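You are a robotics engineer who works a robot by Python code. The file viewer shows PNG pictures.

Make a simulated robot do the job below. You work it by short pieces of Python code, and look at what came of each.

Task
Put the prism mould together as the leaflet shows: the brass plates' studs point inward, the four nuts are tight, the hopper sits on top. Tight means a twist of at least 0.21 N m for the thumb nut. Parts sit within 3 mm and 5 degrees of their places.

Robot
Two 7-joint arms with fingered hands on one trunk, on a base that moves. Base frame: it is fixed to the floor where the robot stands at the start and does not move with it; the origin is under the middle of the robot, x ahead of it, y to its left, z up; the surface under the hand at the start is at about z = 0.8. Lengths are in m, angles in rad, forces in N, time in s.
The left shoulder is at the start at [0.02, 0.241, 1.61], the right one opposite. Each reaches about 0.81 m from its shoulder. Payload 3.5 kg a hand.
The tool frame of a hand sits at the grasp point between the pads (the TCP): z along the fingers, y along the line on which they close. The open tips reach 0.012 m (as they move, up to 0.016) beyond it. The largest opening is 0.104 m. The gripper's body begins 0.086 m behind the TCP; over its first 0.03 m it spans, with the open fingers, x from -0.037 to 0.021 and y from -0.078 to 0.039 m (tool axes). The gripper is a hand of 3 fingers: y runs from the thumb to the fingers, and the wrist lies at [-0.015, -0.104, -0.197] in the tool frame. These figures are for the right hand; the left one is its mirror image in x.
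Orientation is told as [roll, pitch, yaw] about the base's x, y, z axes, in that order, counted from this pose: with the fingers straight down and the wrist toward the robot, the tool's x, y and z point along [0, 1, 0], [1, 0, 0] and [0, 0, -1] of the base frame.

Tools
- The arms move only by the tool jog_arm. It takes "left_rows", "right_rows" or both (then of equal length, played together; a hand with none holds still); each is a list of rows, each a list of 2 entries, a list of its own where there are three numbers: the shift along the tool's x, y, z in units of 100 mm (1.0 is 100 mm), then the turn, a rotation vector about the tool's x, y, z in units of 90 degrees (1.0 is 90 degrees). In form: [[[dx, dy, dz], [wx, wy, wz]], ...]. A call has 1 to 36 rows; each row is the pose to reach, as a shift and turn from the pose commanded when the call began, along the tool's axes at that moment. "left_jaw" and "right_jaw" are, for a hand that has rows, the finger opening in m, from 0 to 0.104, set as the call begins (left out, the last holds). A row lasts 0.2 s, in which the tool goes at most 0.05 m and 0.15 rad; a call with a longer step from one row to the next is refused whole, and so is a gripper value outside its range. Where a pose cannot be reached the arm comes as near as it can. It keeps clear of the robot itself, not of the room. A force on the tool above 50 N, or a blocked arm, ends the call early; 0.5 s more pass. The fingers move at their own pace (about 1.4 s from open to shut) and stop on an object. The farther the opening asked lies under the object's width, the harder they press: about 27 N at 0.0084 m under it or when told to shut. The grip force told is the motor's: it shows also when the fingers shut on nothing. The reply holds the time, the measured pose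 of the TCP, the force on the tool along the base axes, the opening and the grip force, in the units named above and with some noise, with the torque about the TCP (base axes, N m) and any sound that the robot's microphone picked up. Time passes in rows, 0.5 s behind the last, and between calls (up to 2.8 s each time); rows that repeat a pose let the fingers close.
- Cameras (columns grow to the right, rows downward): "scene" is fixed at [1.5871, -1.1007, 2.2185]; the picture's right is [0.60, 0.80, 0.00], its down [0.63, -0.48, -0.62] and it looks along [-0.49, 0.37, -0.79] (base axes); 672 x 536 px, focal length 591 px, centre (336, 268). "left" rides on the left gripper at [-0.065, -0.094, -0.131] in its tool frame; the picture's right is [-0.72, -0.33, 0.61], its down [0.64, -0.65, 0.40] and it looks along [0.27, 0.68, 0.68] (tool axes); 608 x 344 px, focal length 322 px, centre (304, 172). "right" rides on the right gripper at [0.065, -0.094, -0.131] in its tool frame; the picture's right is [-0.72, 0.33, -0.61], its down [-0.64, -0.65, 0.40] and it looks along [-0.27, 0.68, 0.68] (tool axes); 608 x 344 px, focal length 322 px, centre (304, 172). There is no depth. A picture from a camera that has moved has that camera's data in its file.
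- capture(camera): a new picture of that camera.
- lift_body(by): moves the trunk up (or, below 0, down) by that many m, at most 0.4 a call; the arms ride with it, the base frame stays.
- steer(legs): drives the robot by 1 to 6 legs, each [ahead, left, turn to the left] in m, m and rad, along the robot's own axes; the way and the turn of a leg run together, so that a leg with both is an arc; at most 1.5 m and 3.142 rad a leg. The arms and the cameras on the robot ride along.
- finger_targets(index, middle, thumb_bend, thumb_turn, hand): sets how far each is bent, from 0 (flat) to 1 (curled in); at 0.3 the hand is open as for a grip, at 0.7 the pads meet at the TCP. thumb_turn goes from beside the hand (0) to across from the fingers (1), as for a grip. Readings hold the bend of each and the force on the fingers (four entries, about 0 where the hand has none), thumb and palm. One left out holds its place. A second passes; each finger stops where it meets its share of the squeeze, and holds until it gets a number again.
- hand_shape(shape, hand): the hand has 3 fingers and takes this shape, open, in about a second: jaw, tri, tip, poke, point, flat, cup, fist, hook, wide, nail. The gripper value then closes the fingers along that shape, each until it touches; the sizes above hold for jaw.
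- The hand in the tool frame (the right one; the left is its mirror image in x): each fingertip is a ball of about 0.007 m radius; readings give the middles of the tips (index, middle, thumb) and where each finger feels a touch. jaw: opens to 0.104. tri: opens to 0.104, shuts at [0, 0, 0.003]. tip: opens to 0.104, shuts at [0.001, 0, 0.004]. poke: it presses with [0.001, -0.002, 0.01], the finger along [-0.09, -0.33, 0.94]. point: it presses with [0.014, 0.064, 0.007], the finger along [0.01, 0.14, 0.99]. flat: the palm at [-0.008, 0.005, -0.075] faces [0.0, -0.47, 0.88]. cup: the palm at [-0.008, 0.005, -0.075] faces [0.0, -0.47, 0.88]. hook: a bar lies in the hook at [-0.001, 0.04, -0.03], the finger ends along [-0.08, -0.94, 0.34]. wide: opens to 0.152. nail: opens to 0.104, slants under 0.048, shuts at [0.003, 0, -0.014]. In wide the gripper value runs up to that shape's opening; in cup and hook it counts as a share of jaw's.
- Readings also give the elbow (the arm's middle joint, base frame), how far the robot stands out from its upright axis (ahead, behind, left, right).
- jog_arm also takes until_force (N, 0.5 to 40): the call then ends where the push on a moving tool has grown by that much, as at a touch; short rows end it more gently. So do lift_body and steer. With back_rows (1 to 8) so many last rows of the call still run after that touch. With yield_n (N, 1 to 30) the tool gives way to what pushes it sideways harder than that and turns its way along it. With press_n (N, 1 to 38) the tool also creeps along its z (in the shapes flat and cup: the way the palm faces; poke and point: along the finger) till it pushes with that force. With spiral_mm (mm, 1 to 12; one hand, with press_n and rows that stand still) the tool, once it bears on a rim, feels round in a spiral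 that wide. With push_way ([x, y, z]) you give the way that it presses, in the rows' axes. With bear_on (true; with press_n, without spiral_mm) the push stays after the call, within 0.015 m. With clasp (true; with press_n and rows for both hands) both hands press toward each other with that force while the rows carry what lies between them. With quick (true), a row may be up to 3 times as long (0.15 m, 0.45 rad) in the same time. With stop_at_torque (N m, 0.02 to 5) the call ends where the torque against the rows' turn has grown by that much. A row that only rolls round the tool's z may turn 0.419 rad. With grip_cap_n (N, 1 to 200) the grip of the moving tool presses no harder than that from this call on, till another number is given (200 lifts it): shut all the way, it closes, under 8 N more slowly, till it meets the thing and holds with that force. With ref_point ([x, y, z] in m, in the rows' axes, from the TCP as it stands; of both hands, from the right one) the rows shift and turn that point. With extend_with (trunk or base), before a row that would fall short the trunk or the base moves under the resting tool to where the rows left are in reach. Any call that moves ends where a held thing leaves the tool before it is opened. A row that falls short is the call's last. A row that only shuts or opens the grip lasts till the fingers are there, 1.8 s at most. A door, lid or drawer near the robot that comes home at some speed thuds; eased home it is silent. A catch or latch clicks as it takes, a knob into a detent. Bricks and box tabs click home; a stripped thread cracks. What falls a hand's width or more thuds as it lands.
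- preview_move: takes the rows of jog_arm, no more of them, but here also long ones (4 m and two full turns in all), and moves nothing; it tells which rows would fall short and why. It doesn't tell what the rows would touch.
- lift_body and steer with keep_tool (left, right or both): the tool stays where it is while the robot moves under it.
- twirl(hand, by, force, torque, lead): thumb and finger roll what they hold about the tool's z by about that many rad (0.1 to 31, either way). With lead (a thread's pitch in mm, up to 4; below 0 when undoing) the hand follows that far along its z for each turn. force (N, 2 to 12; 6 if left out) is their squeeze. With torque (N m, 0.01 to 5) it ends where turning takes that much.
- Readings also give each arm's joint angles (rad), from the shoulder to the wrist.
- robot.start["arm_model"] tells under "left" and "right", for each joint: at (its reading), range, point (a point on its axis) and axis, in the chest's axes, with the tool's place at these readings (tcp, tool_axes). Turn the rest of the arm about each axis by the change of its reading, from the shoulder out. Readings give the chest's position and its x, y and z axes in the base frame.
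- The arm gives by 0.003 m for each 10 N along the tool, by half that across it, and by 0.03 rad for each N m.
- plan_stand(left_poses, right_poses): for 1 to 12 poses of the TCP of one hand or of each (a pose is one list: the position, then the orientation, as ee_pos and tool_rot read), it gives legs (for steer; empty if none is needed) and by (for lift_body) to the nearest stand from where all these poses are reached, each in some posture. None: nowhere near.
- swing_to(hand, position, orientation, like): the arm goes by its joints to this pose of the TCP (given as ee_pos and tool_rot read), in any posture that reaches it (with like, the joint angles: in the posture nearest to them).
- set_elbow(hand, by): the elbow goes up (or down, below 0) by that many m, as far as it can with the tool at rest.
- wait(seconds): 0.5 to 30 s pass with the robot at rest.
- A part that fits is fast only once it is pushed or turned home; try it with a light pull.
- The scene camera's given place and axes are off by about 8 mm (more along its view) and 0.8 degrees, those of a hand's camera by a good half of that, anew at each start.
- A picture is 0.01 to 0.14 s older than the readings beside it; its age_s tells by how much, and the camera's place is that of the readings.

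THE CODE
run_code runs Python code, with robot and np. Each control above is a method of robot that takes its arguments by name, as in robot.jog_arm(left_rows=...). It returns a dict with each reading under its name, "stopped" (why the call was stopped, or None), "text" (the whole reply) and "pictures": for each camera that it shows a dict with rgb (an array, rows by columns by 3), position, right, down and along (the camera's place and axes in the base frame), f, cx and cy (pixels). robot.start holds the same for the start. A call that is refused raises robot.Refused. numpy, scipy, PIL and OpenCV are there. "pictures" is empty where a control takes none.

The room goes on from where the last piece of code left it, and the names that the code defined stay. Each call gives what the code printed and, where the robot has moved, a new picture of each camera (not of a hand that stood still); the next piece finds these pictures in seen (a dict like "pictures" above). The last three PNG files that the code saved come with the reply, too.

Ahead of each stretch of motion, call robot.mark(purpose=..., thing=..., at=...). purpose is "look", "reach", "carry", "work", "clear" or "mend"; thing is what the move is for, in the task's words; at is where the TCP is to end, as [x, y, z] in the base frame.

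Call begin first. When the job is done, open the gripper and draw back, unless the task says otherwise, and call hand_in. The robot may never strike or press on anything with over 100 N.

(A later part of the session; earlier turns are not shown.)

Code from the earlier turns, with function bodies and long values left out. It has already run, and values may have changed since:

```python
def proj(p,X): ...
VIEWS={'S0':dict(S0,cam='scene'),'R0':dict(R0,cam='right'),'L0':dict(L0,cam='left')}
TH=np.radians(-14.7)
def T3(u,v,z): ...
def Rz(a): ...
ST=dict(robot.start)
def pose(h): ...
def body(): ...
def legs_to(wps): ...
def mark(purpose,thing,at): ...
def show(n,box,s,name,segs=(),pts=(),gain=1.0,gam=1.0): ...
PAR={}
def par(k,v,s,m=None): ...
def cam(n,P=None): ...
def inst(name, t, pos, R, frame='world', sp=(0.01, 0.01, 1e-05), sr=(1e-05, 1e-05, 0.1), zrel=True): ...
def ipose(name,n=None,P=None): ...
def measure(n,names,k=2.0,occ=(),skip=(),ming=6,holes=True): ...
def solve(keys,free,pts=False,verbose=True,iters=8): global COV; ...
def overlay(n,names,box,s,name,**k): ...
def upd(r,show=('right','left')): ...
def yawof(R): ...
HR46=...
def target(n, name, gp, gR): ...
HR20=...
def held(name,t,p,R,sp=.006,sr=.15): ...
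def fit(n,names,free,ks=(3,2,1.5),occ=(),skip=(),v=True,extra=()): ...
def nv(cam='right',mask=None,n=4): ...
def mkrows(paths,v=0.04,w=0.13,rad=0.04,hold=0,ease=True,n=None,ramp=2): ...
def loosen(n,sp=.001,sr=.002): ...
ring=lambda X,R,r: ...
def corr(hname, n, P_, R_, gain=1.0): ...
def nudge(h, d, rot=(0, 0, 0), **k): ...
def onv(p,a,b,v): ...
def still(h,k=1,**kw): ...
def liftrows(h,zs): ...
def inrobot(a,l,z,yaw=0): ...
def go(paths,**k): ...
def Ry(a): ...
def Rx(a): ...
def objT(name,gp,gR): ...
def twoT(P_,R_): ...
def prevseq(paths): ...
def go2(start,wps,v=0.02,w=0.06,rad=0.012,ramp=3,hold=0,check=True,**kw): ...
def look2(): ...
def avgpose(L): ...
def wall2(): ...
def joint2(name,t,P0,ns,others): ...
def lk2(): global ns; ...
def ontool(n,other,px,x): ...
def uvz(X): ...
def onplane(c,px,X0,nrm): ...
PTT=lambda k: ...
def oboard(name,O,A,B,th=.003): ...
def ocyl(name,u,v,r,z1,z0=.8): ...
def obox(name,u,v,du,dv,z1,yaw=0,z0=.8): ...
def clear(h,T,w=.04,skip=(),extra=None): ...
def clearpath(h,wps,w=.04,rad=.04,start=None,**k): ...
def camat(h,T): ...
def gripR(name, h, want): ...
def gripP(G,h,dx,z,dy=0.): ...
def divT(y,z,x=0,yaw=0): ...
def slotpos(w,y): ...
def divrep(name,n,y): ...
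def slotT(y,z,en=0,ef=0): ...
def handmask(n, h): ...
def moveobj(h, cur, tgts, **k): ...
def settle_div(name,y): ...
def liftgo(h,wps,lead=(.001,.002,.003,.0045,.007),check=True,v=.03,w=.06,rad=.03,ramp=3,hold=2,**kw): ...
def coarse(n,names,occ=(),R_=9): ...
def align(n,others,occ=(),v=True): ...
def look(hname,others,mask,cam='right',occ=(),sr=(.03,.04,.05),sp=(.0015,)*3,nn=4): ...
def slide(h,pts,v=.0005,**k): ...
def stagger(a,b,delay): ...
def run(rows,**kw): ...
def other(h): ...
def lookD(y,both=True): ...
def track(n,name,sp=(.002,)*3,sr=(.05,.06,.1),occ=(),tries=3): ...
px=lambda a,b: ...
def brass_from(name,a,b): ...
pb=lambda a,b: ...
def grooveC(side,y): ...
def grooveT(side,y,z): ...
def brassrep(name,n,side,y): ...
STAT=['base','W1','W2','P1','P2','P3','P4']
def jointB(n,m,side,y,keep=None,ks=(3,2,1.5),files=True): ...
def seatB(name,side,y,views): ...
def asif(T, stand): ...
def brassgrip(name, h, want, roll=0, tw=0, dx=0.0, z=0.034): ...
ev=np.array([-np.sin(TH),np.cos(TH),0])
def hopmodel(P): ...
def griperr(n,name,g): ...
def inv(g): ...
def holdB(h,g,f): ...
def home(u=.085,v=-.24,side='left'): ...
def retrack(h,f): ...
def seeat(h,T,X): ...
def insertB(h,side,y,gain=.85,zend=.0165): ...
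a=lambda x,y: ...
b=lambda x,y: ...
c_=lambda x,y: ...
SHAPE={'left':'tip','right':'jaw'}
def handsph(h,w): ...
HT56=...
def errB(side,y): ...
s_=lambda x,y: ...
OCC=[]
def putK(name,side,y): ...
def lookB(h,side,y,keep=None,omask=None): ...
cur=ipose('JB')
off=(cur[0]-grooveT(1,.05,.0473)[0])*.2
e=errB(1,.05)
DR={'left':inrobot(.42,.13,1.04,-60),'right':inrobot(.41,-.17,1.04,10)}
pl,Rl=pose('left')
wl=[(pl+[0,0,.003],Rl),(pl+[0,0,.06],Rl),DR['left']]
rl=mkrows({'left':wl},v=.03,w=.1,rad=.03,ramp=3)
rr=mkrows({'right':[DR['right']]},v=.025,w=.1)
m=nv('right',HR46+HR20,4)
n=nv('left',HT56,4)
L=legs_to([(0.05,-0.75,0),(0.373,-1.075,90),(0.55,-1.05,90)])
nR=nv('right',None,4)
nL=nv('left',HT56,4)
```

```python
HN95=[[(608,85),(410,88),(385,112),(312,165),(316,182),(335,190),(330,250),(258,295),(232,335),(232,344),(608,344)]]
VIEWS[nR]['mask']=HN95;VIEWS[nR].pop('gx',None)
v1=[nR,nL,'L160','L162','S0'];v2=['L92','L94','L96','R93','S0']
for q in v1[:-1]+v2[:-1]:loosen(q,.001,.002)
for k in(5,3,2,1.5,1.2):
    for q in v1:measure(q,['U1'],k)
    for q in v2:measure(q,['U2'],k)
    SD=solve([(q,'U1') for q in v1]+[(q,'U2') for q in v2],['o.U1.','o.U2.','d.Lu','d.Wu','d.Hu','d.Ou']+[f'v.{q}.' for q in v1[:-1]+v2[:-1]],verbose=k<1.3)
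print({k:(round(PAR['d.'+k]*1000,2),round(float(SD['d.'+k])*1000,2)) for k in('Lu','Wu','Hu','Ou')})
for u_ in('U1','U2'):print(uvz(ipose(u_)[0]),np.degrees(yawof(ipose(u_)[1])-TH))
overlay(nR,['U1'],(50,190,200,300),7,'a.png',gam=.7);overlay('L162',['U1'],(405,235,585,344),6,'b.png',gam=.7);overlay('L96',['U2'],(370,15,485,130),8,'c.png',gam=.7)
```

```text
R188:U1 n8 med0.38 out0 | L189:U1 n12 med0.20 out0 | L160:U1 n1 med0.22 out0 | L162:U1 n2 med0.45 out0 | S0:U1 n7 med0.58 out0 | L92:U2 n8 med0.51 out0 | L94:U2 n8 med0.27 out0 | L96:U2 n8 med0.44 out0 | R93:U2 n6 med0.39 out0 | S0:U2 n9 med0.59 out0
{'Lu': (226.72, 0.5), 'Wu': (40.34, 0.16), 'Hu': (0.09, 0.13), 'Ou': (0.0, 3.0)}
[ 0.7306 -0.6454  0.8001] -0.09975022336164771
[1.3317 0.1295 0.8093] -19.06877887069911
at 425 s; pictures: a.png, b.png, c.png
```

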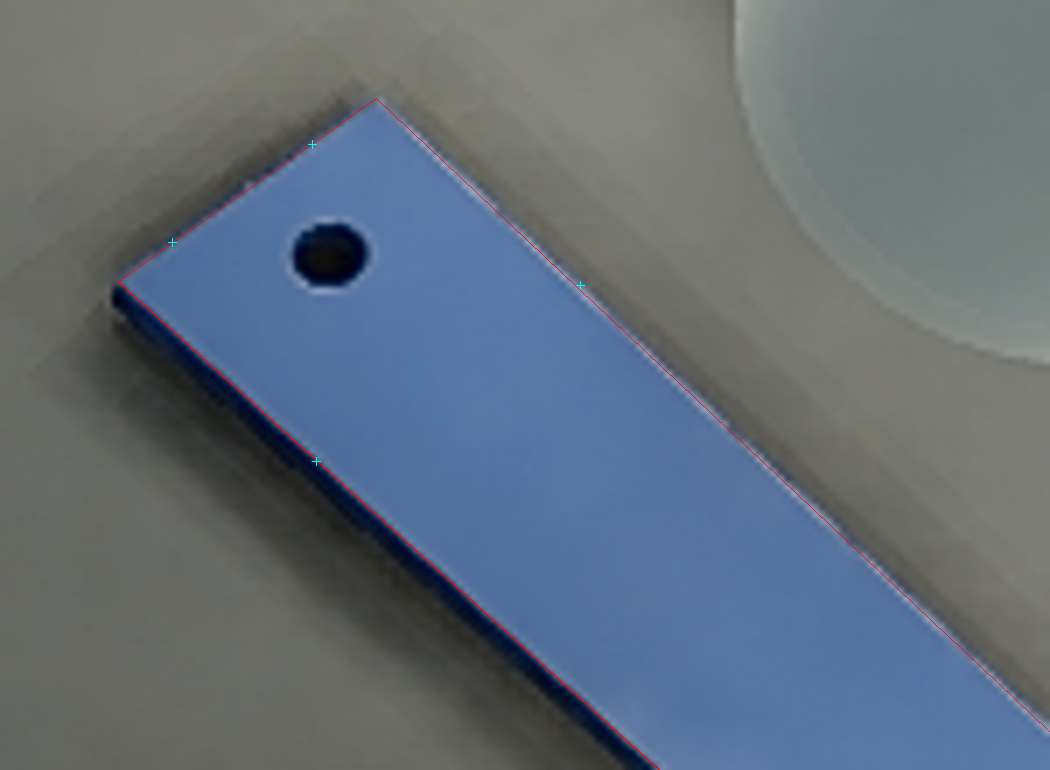

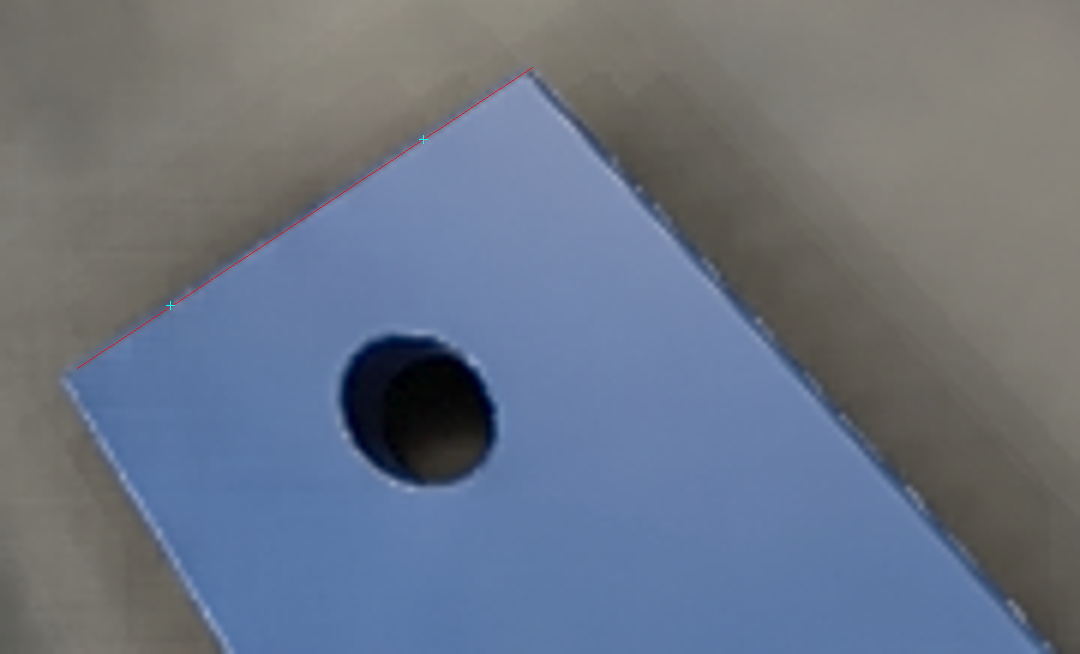

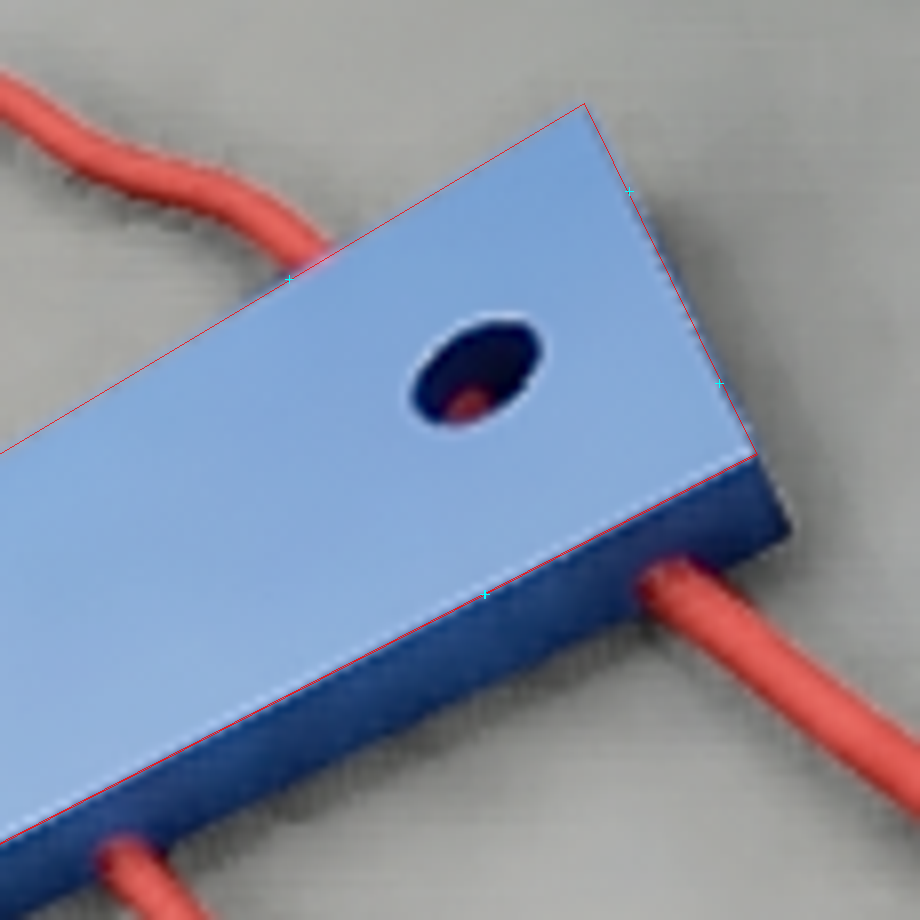

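```python
for q in v1[:-1]+v2[:-1]:
    for i in range(6):PAR[f'v.{q}.{i}']=0.
par('d.Hu',.0095,.002);par('d.Lu',.222,.003);par('d.Wu',.039,.002);par('d.Ou',0.,.001)
for k_,v_ in(('d.Hu',.0095),('d.Lu',.222),('d.Wu',.039)):PAR[k_]=v_
inst('U2','blue',T3(1.3317,.1295,0),Rz(TH+np.radians(-19.07)));inst('U1','blue',T3(.7315,-.647,0),Rz(TH+np.radians(-.1)))
for k in(2.5,2,1.5,1.2,1.2):
    for q in v1:measure(q,['U1'],k)
    for q in v2:measure(q,['U2'],k)
    SD=solve([(q,'U1') for q in v1]+[(q,'U2') for q in v2],['o.U1.','o.U2.','d.Lu','d.Wu','d.Hu','d.Ou']+[f'v.{q}.' for q in v1[:-1]+v2[:-1]],verbose=k<1.3)
print({k:(round(PAR['d.'+k]*1000,2),round(float(SD['d.'+k])*1000,2)) for k in('Lu','Wu','Hu','Ou')})
for u_ in('U1','U2'):print(uvz(ipose(u_)[0]),np.degrees(yawof(ipose(u_)[1])-TH))
overlay(nR,['U1'],(50,190,200,300),7,'a.png',gam=.7);overlay('L162',['U1'],(405,235,585,344),6,'b.png',gam=.7);overlay('L96',['U2'],(370,15,485,130),8,'c.png',gam=.7)
```

```text
R188:U1 n10 med0.69 out0 | L189:U1 n17 med0.64 out2 | L160:U1 n2 med0.10 out0 | L162:U1 n4 med0.28 out0 | S0:U1 n11 med0.36 out0 | L92:U2 n10 med0.24 out0 | L94:U2 n11 med0.23 out0 | L96:U2 n11 med0.20 out0 | R93:U2 n7 med0.20 out0 | S0:U2 n13 med0.43 out0
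R188:U1 n10 med0.70 out0 | L189:U1 n17 med0.64 out2 | L160:U1 n2 med0.10 out0 | L162:U1 n4 med0.27 out0 | S0:U1 n11 med0.35 out0 | L92:U2 n10 med0.24 out0 | L94:U2 n11 med0.24 out0 | L96:U2 n11 med0.19 out0 | R93:U2 n7 med0.20 out0 | S0:U2 n13 med0.44 out0
{'Lu': (225.51, 0.14), 'Wu': (39.62, 0.11), 'Hu': (9.55, 0.13), 'Ou': (-0.06, 0.08)}
[ 0.729  -0.6459  0.8001] -0.03833904095370403
[1.3312 0.1294 0.8001] -18.993784849427062
at 425 s; pictures: a.png, b.png, c.png
```

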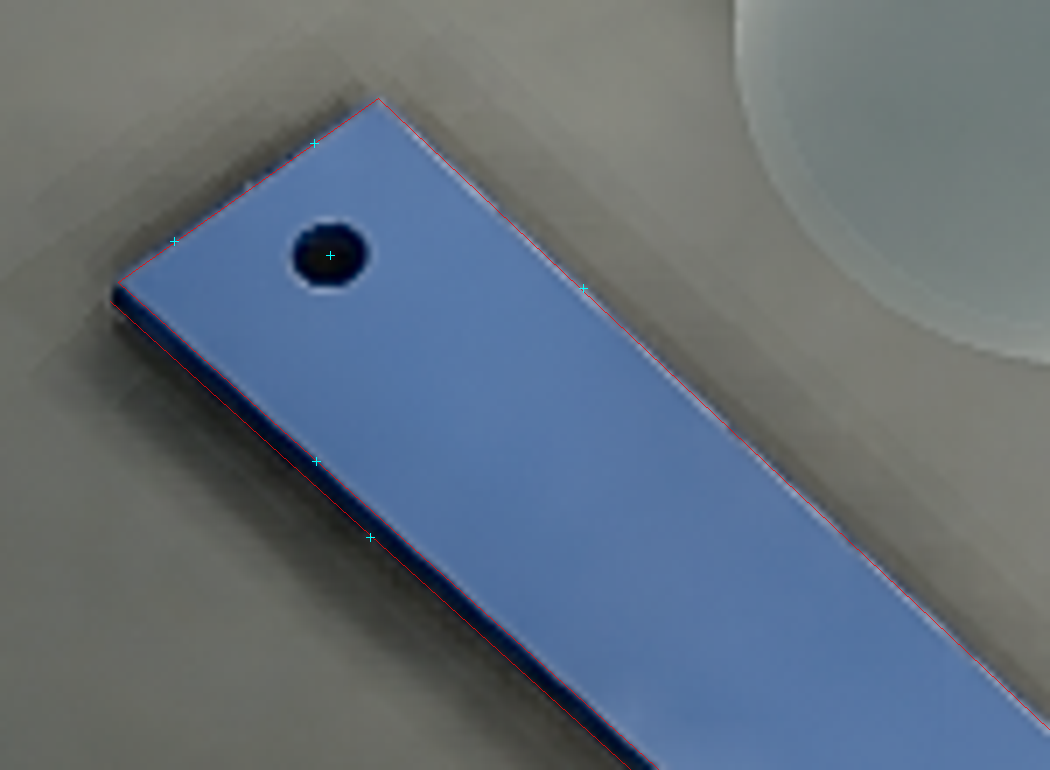

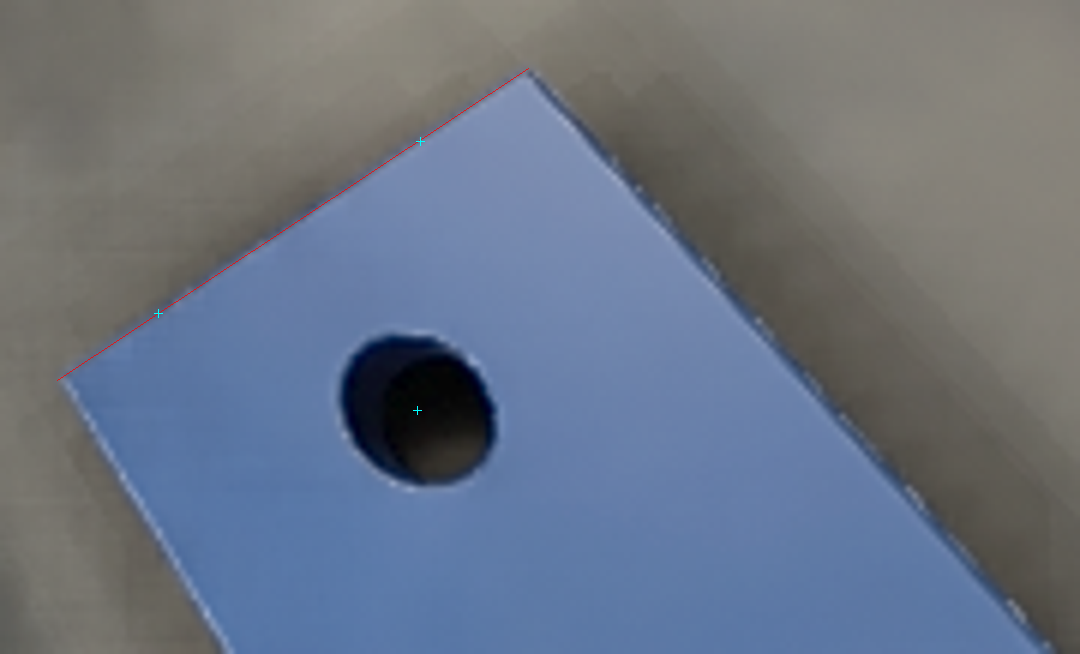

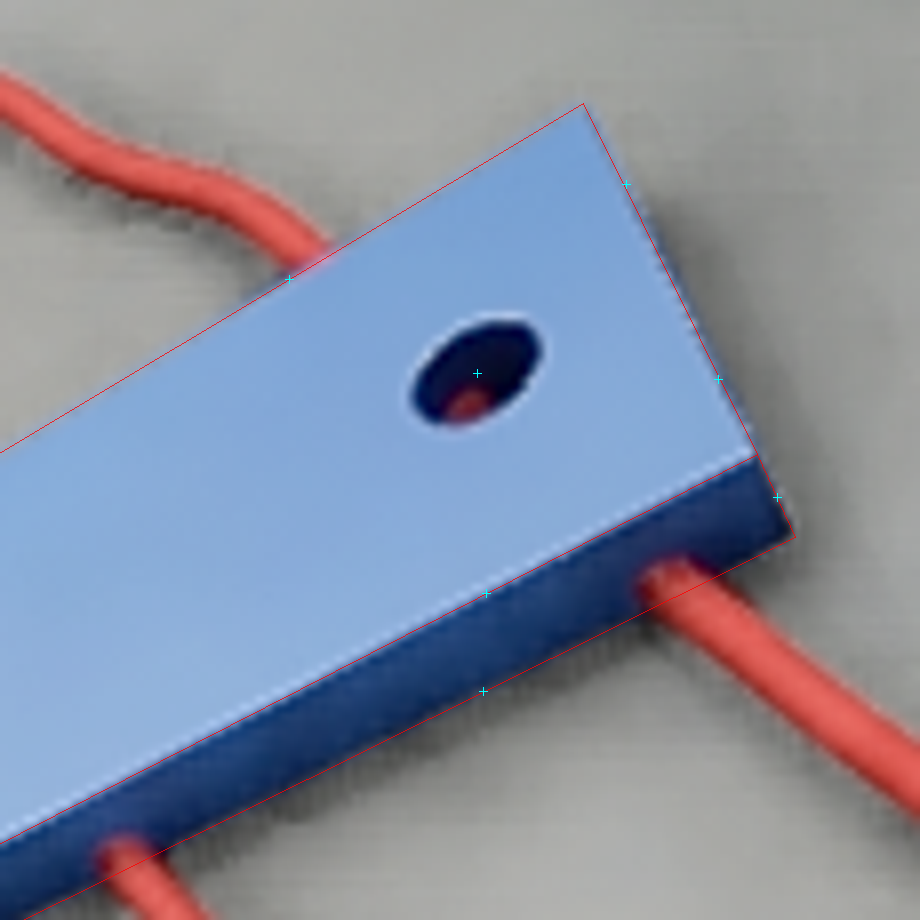

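```python
GU=gripR('U1','right',90);TU=objT('U1',gripP(GU,'right',0.0015,.0),GU)
wr=[(TU[0]+[0,0,.20]-ev*.012,TU[1]),(TU[0]+[0,0,.09]-ev*.005,TU[1]),(TU[0]+[0,0,.03],TU[1])]
print(clearpath('right',wr,.06,rad=.04),clear('right',(TU[0]+[0,0,.005],TU[1]),.05))
mark('reach','first blue bar',wr[-1][0])
r=go({'right':wr},v=.028,rad=.04,ramp=3,hold=2,right_jaw=.048);print(ST['right_fingertips'],ST['right_bend'])
nR=nv('right',None,4);nL=nv('left',HT56,4)
overlay(nR,['U1'],(0,0,608,344),2,'a.png',gam=.7)
c_=proj(cam(nL),pose('right')[0]);show(nL,(c_[0]-40,c_[1]-40,c_[0]+40,c_[1]+40),10,'b.png',gam=.7)
```

```text
[(0.0117, 'beaker', 4), (0.188, 'device', 5), (0.2102, 'leaf2', 4), (0.2147, 'devknob', 14)] [(0.0148, 'beaker', 4), (0.1828, 'device', 14), (0.2083, 'devknob', 14)]
t=427.8 stopped=None
 right: pos [ 0.5431 -0.8111  0.8296] uv [ 0.7311 -0.6467] rpy° [-0.11  0.11 75.23] F [-0.4, 0.2, 0.5] T [-0.01, 0.02, 0.01] w 0.048 gf 0.1 ff [0.0, 0.1, 0.0, 0.0, 0.0, 0.0]
 extra {'left_mean force': [-0.08, -0.1, -0.16], 'right_mean force': [0.46, 0.24, -0.21], "right joints allow a turn about the tool's z of": [1.92, -1.222]}
[[0.0001, 0.0317, -0.0143], [-0.0087, -0.0034, -0.0465], [0.0011, -0.0317, -0.0143]] [0.6, 0.93, 0.38, 1.0]
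at 428 s; pictures: scene, right, a.png, b.png
```

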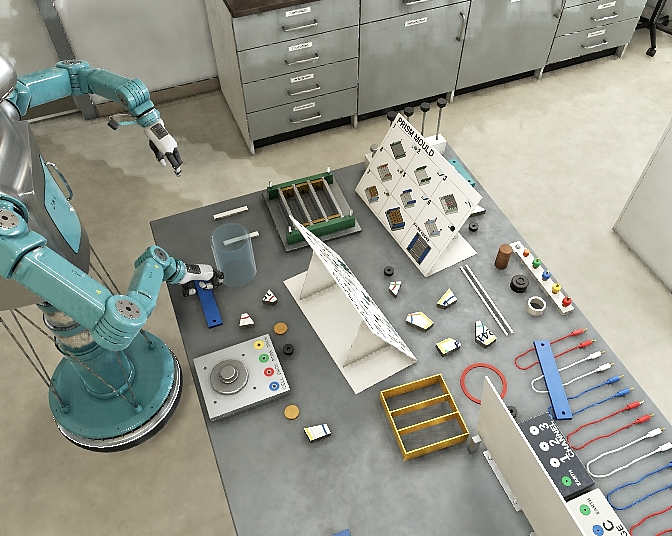

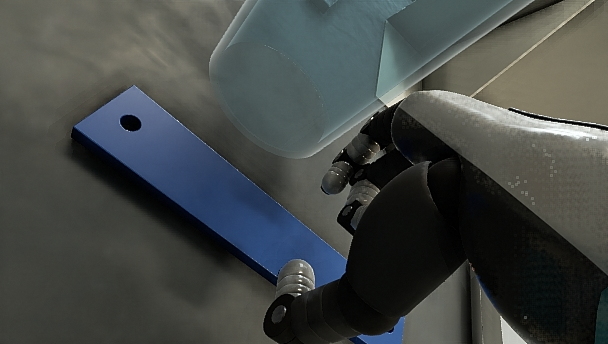

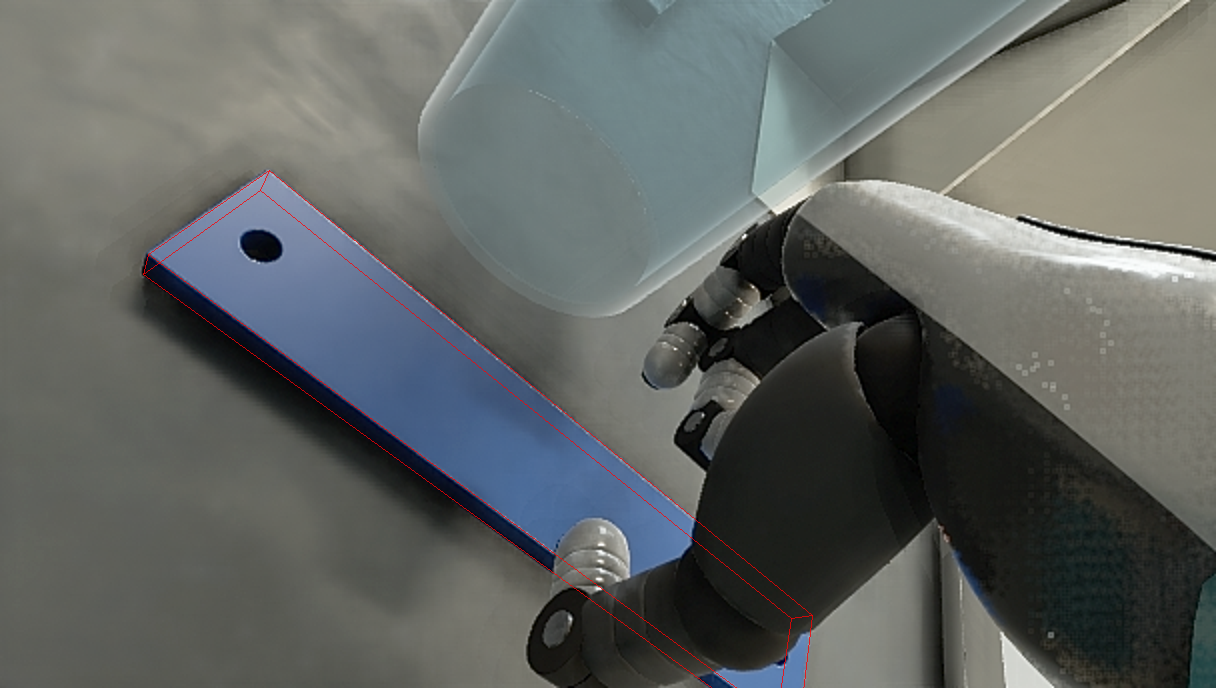

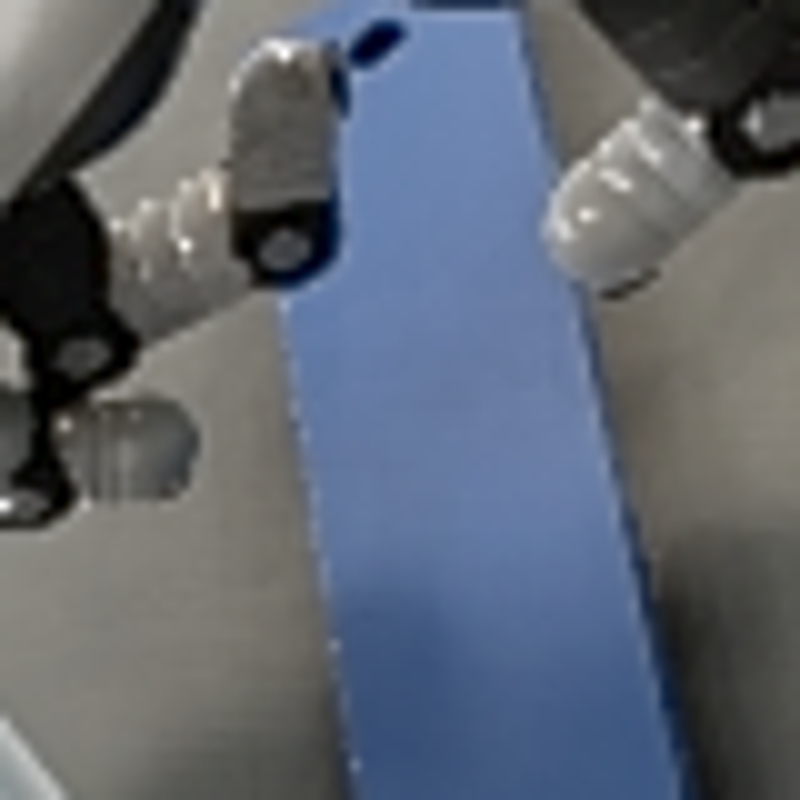

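```python
HN48=[[(608,85),(410,88),(388,102),(345,145),(318,180),(322,198),(340,196),(334,225),(346,240),(345,275),(318,283),(315,258),(278,256),(274,295),(260,318),(268,344),(608,344)]]
VIEWS[nR]['mask']=HN48;VIEWS[nR].pop('gx',None);VIEWS[nL]['mask']=HT56+handmask(nL,'right')
loosen(nL,.001,.002);fit(nR,['U1'],['o.U1.'],ks=(2,1.5))
gU=(gripP(GU,'right',0.0006,-.0068),GU);TR=target(nR,'U1',*gU);print(uvz(TR[0]))
mark('reach','first blue bar',TR[0])
r=go({'right':[(TR[0]+[0,0,.02],TR[1]),(TR[0]+[0,0,.004],TR[1])]},v=.011,rad=.008,ramp=1)
p0,R0_=pose('right');r=go({'right':[(p0-[0,0,.008],R0_)]},v=.0015,ease=False,until_force=2.5,check=False)
nR=nv('right',HN48,4);fit(nR,['U1'],['o.U1.'],ks=(3,2,1.5));TR=griperr(nR,'U1',gU);print(ST['right_fingertips'],ST.get('right_touch'))
overlay(nR,['U1'],(50,30,450,344),3,'a.png',gam=.6)
```

```text
R190:U1 n11 med0.42 out0
[ 0.7287 -0.6467  0.7938]
t=428.9 stopped=None
 right: pos [ 0.5407 -0.8104  0.7975] uv [ 0.7286 -0.6467] rpy° [-0.11  0.11 75.23] F [-0.6, -0.3, 0.0] T [-0.01, -0.03, -0.01] w 0.048 gf 0.1 ff [0.0, 0.1, 0.0, 0.0, 0.1, 0.1]
 extra {"right joints allow a turn about the tool's z of": [2.269, -1.222]}
t=430.6 stopped=stopped in row 6 (right hand): the force on the tool changed by as much as was asked; the commanded pose now lies on the row's line, as far along as the tool got
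 right: pos [ 0.5409 -0.8107  0.7943] uv [ 0.7289 -0.6469] rpy° [-0.11  0.11 75.23] F [-0.2, -0.6, 0.5] T [0.01, -0.01, 0.01] w 0.0477 gf 0.1 ff [0.1, 0.0, 0.0, 0.1, 0.4, 0.0]
 extra {'right_touch': [None, None, [-0.0024, -0.0265, -0.0057]], "right joints allow a turn about the tool's z of": [2.269, -1.222], 'stopped in row 6 (right hand)': "the force on the tool changed by as much as was asked; the commanded pose now lies on the row's line, as far along as the tool got"}
R192:U1 n11 med0.22 out0
U1 to go in tool mm [-0.29  1.3   0.91] [-0.16  0.11  0.02]
[[0.0001, 0.0317, -0.0143], [-0.0087, -0.0034, -0.0465], [0.0011, -0.0317, -0.0143]] [None, None, [-0.0024, -0.0265, -0.0057]]
at 431 s; pictures: scene, right, a.png
```

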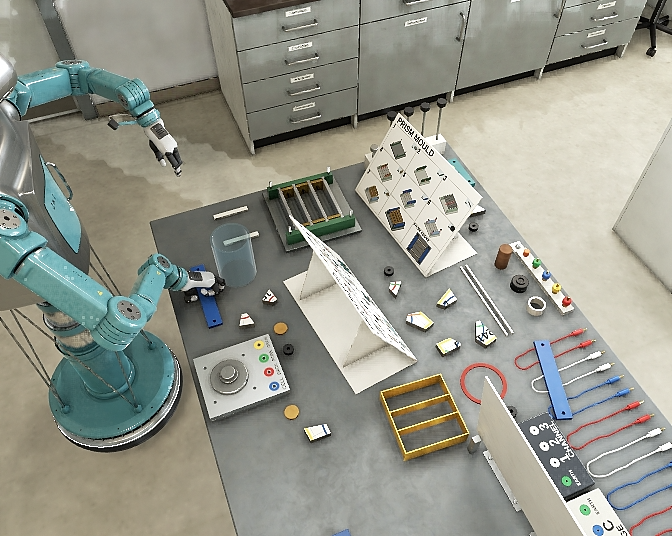

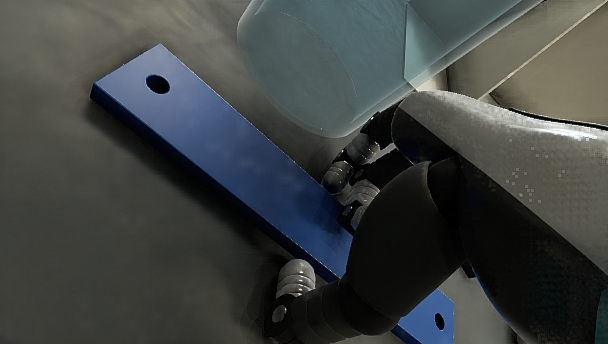

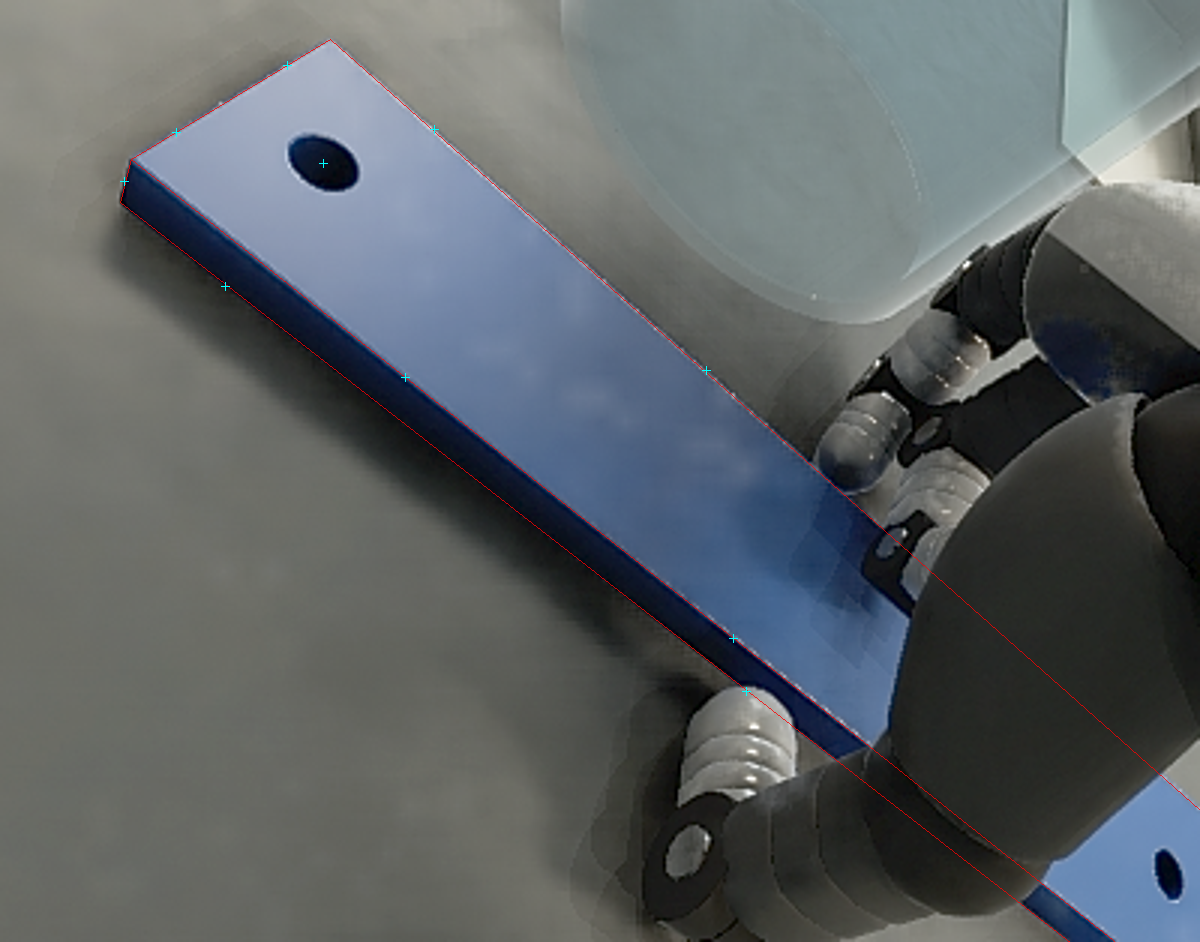

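```python
r=still('right',4,right_jaw=0,grip_cap_n=14,press_n=3);print(ST['right_fingertips'],ST.get('right_touch'))
nR=nv('right',HN48,4);held('hU','blue',*inv(gU),sp=.002,sr=.05);track(nR,'hU',(.001,)*3,(.02,.02,.03),tries=2)
overlay(nR,['hU'],(50,30,470,344),3,'a.png',gam=.6)
```

```text
t=432.6 stopped=None
 right: pos [ 0.5404 -0.8103  0.7937] uv [ 0.7283 -0.6466] rpy° [-0.17  0.   75.  ] F [1.2, -0.2, 3.0] T [0.03, 0.01, -0.03] w 0.0356 gf 14.3 ff [13.3, 0.0, 0.1, 0.1, 13.0, 0.1]
 extra {'left_mean force': [-0.02, 0.03, -0.3], 'right_mean force': [1.1, -1.13, 3.75], 'right_touch': [[0.001, 0.0202, -0.0116], None, [0.0003, -0.0201, -0.0106]], "right joints allow a turn about the tool's z of": [2.269, -6.109]}
[[0.0023, 0.0236, -0.0143], [-0.0095, -0.0029, -0.0583], [0.002, -0.0262, -0.0157]] [[0.001, 0.0202, -0.0116], None, [0.0003, -0.0201, -0.0106]]
R193 score 0.019 n11 good 11 med 0.42 hU in tool mm [-0.56 -0.49 -8.26] rot° about tool axes [ 0.11 -0.11 -0.16]
at 433 s; pictures: scene, right, a.png
```

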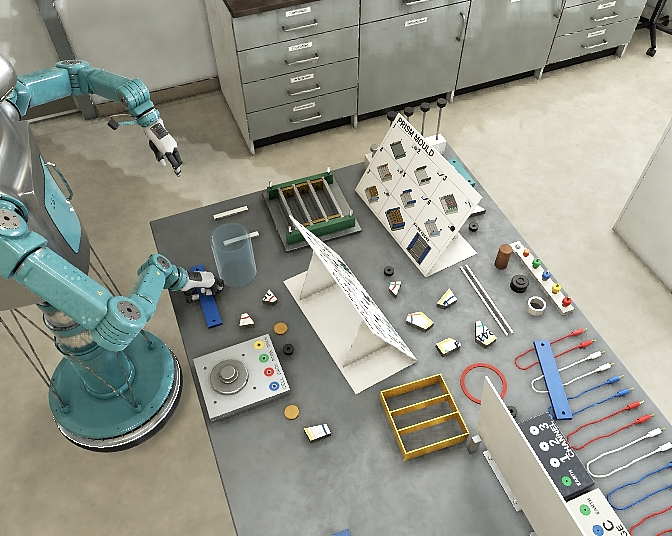

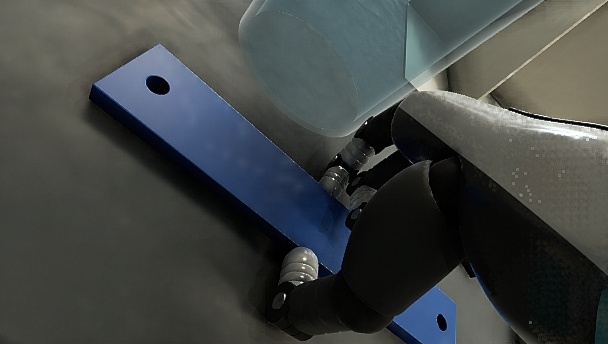

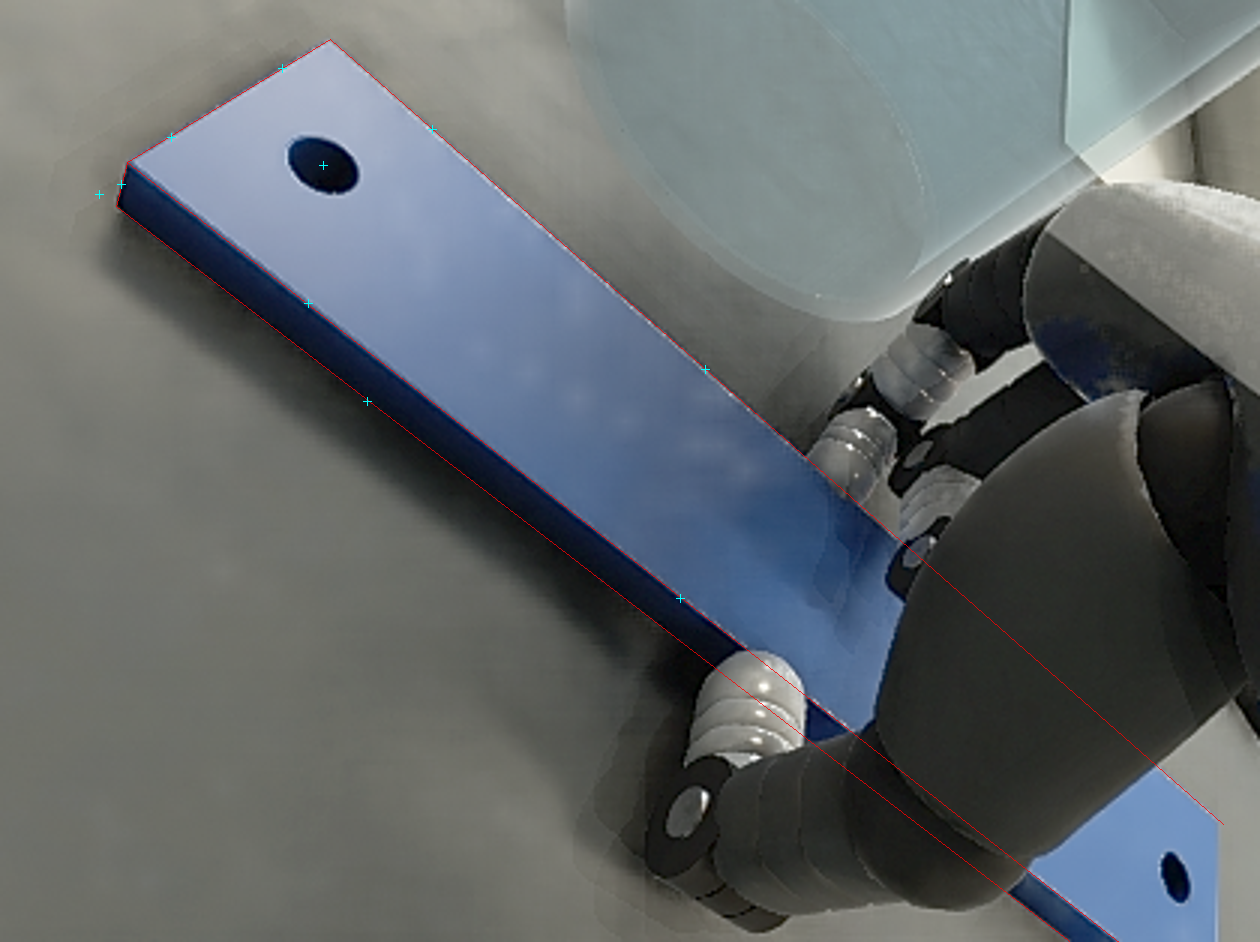

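```python
mark('carry','first blue bar',pose('right')[0]+[0,0,.008])
r=run({'right_rows':liftrows('right',(.001,.002,.003,.005,.008,.008,.008))});print(ST['right_fingertips'],ST.get('right_touch'))
nR=nv('right',HN48,4);track(nR,'hU',(.001,)*3,(.03,.05,.03),tries=2)
overlay(nR,['hU'],(50,20,470,344),3,'a.png',gam=.6)
```

```text
t=434.0 stopped=None
 right: pos [ 0.5395 -0.8106  0.8004] uv [ 0.7275 -0.6472] rpy° [-0.11  0.06 75.29] F [-0.3, -0.3, -2.5] T [0.0, 0.01, -0.03] w 0.0346 gf 14.4 ff [11.6, 0.1, 0.0, 0.0, 11.7, 0.0]
 extra {'left_mean force': [0.07, 0.35, -0.22], 'right_mean force': [0.12, 0.12, -1.95], 'right_touch': [[0.0011, 0.02, -0.0123], None, [0.0007, -0.02, -0.0102]], "right joints allow a turn about the tool's z of": [2.269, -1.222]}
[[0.0023, 0.0236, -0.0143], [-0.0089, -0.0029, -0.0584], [0.002, -0.0262, -0.0157]] [[0.0011, 0.02, -0.0123], None, [0.0007, -0.02, -0.0102]]
R194 score 0.021 n11 good 10 med 0.39 hU in tool mm [-0.5  -0.57 -7.85] rot° about tool axes [ 0.36 -0.63 -0.21]
at 434 s; pictures: scene, right, a.png
```

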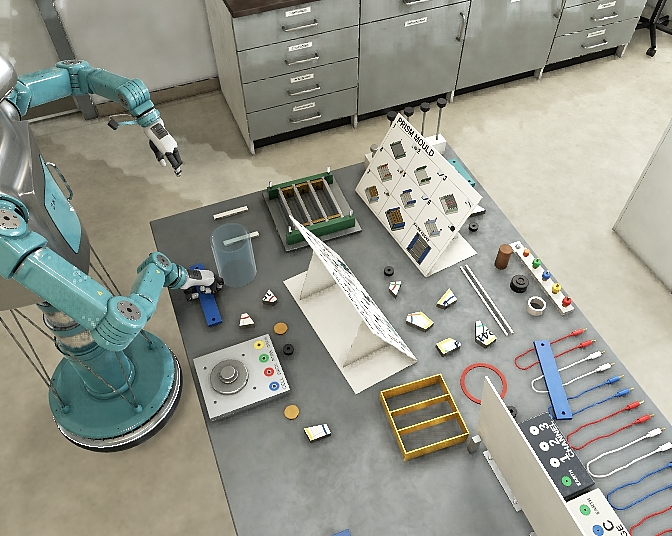

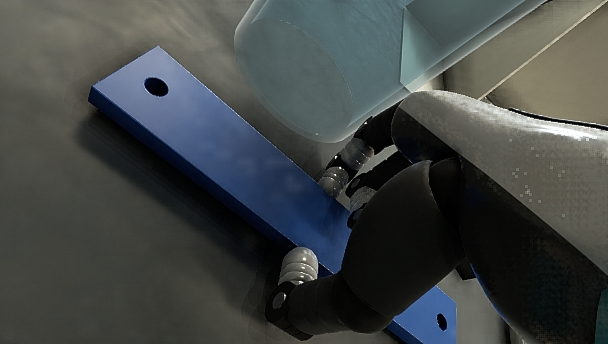

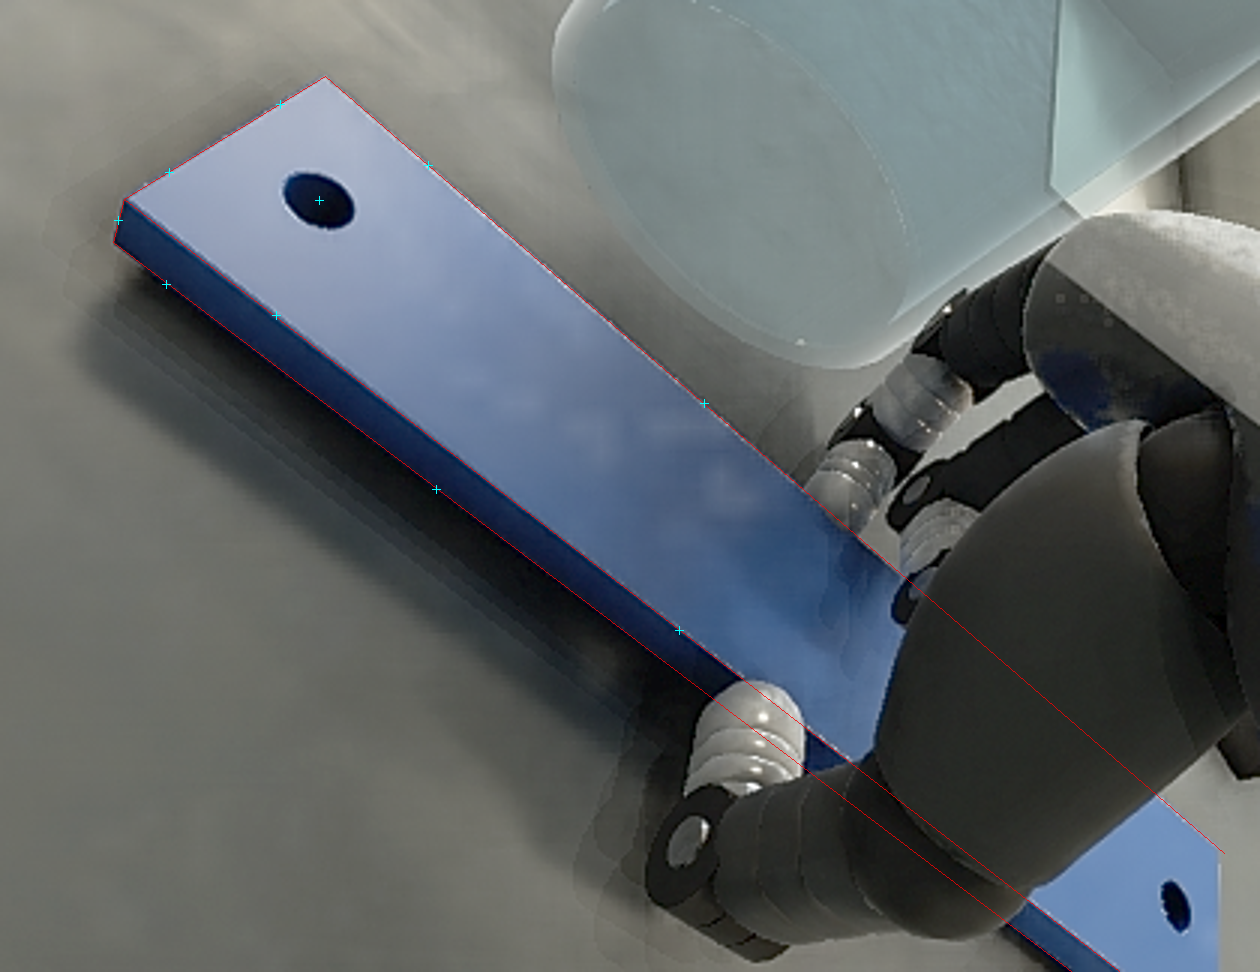

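```python
DR={'right':inrobot(.41,-.17,1.01,0)}
pr,Rr=pose('right');wr=[(pr+[0,0,.08]-ev*.008,Rr),DR['right']]
BU=np.array([[x,0,-.013,.021] for x in np.linspace(-.093,.093,9)])
print(clearpath('right',wr,.05,rad=.04,extra=BU))
mark('carry','first blue bar',T3(.51,-.42,1.01))
r=go({'right':wr},v=.028,w=.08,rad=.04,ramp=3)
nR=nv('right',HN48,4);p,R=track(nR,'hU',(.001,)*3,(.03,.05,.03),tries=2)
assert abs(p[2]+.0078)<.0015 and abs(R[2,0])<.05
r=home(.10,-.25,'right');print(ST['right_fingertips'])
nR=nv('right',HN48,4);p,R=track(nR,'hU',(.001,)*3,(.03,.05,.03),tries=3)
overlay(nR,['hU'],(50,20,470,344),3,'a.png',gam=.6)
```

```text
[(0.0139, 'beaker', 4), (0.0951, 'device', 20), (0.1302, 'devknob', 20)]
t=436.5 stopped=None
 right: pos [ 0.535  -0.8105  1.0095] uv [ 0.7232 -0.6482] rpy° [-0.06  0.   74.26] F [-1.0, -0.2, -3.1] T [0.01, 0.0, 0.02] w 0.0345 gf 13.7 ff [11.6, 0.1, 0.0, 0.1, 11.5, 0.0]
 extra {'right_touch': [[0.0012, 0.0198, -0.0125], None, [0.0002, -0.0206, -0.011]], "right joints allow a turn about the tool's z of": [1.571, -4.189]}
R195 score 0.021 n11 good 11 med 0.67 hU in tool mm [-0.42 -0.42 -7.65] rot° about tool axes [ 0.38 -0.7  -0.15]
t=441.7 stopped=None
 extra {'right_touch': [[0.0012, 0.0201, -0.0122], None, [0.0004, -0.0199, -0.0113]], 'cut short': 'leg 2'}
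t=445.0 stopped=None
 right: pos [ 0.3877 -0.5282  1.0103] uv [ 0.509  -0.4125] rpy° [  0.06   0.   -14.32] F [-0.5, 0.4, -2.0] T [0.0, -0.02, 0.01] w 0.0336 gf 14.4 ff [11.1, 0.1, 0.1, 0.0, 11.0, 0.1]
 left: pos [ 0.4702 -0.2439  1.0395] uv [ 0.5167 -0.1166] rpy° [ -0.06   0.11 -74.6 ] F [0.1, -0.2, 0.6] T [-0.02, 0.01, 0.01] w 0.05 gf 0.0 ff [0.0, 0.0, 0.0, 0.0, 0.0, 0.0]
 extra {'right_touch': [[0.001, 0.0197, -0.012], None, [-0.0001, -0.0198, -0.0105]]}
base uv [ 0.0983 -0.2481] hd -14.55 chest [ 0.1219 -0.2453] 1.2905 [[0.9664, -0.2474, -0.0694], [0.248, 0.9688, -0.0003], [0.0673, -0.0169, 0.9976]] out [0.475, 0.24, 0.527, 0.52] trunk [-0.386, 0.368]
  right q [1.243, 0.89, -1.473, 2.342, 0.602, -1.506, 1.452] elbow [ 0.3402 -0.703 ] 1.2116
  left q [1.042, 0.869, -1.035, 2.096, 1.246, -1.155, 0.04] elbow [0.3242 0.2101] 1.1813
[[0.0018, 0.0244, -0.0129], [-0.0085, -0.002, -0.0595], [0.002, -0.0262, -0.0157]]
R196 score 0.021 n11 good 10 med 0.54 hU in tool mm [-0.47  0.39 -6.22] rot° about tool axes [ 0.52 -0.62 -0.07]
at 445 s; pictures: scene, right, left, a.png
```

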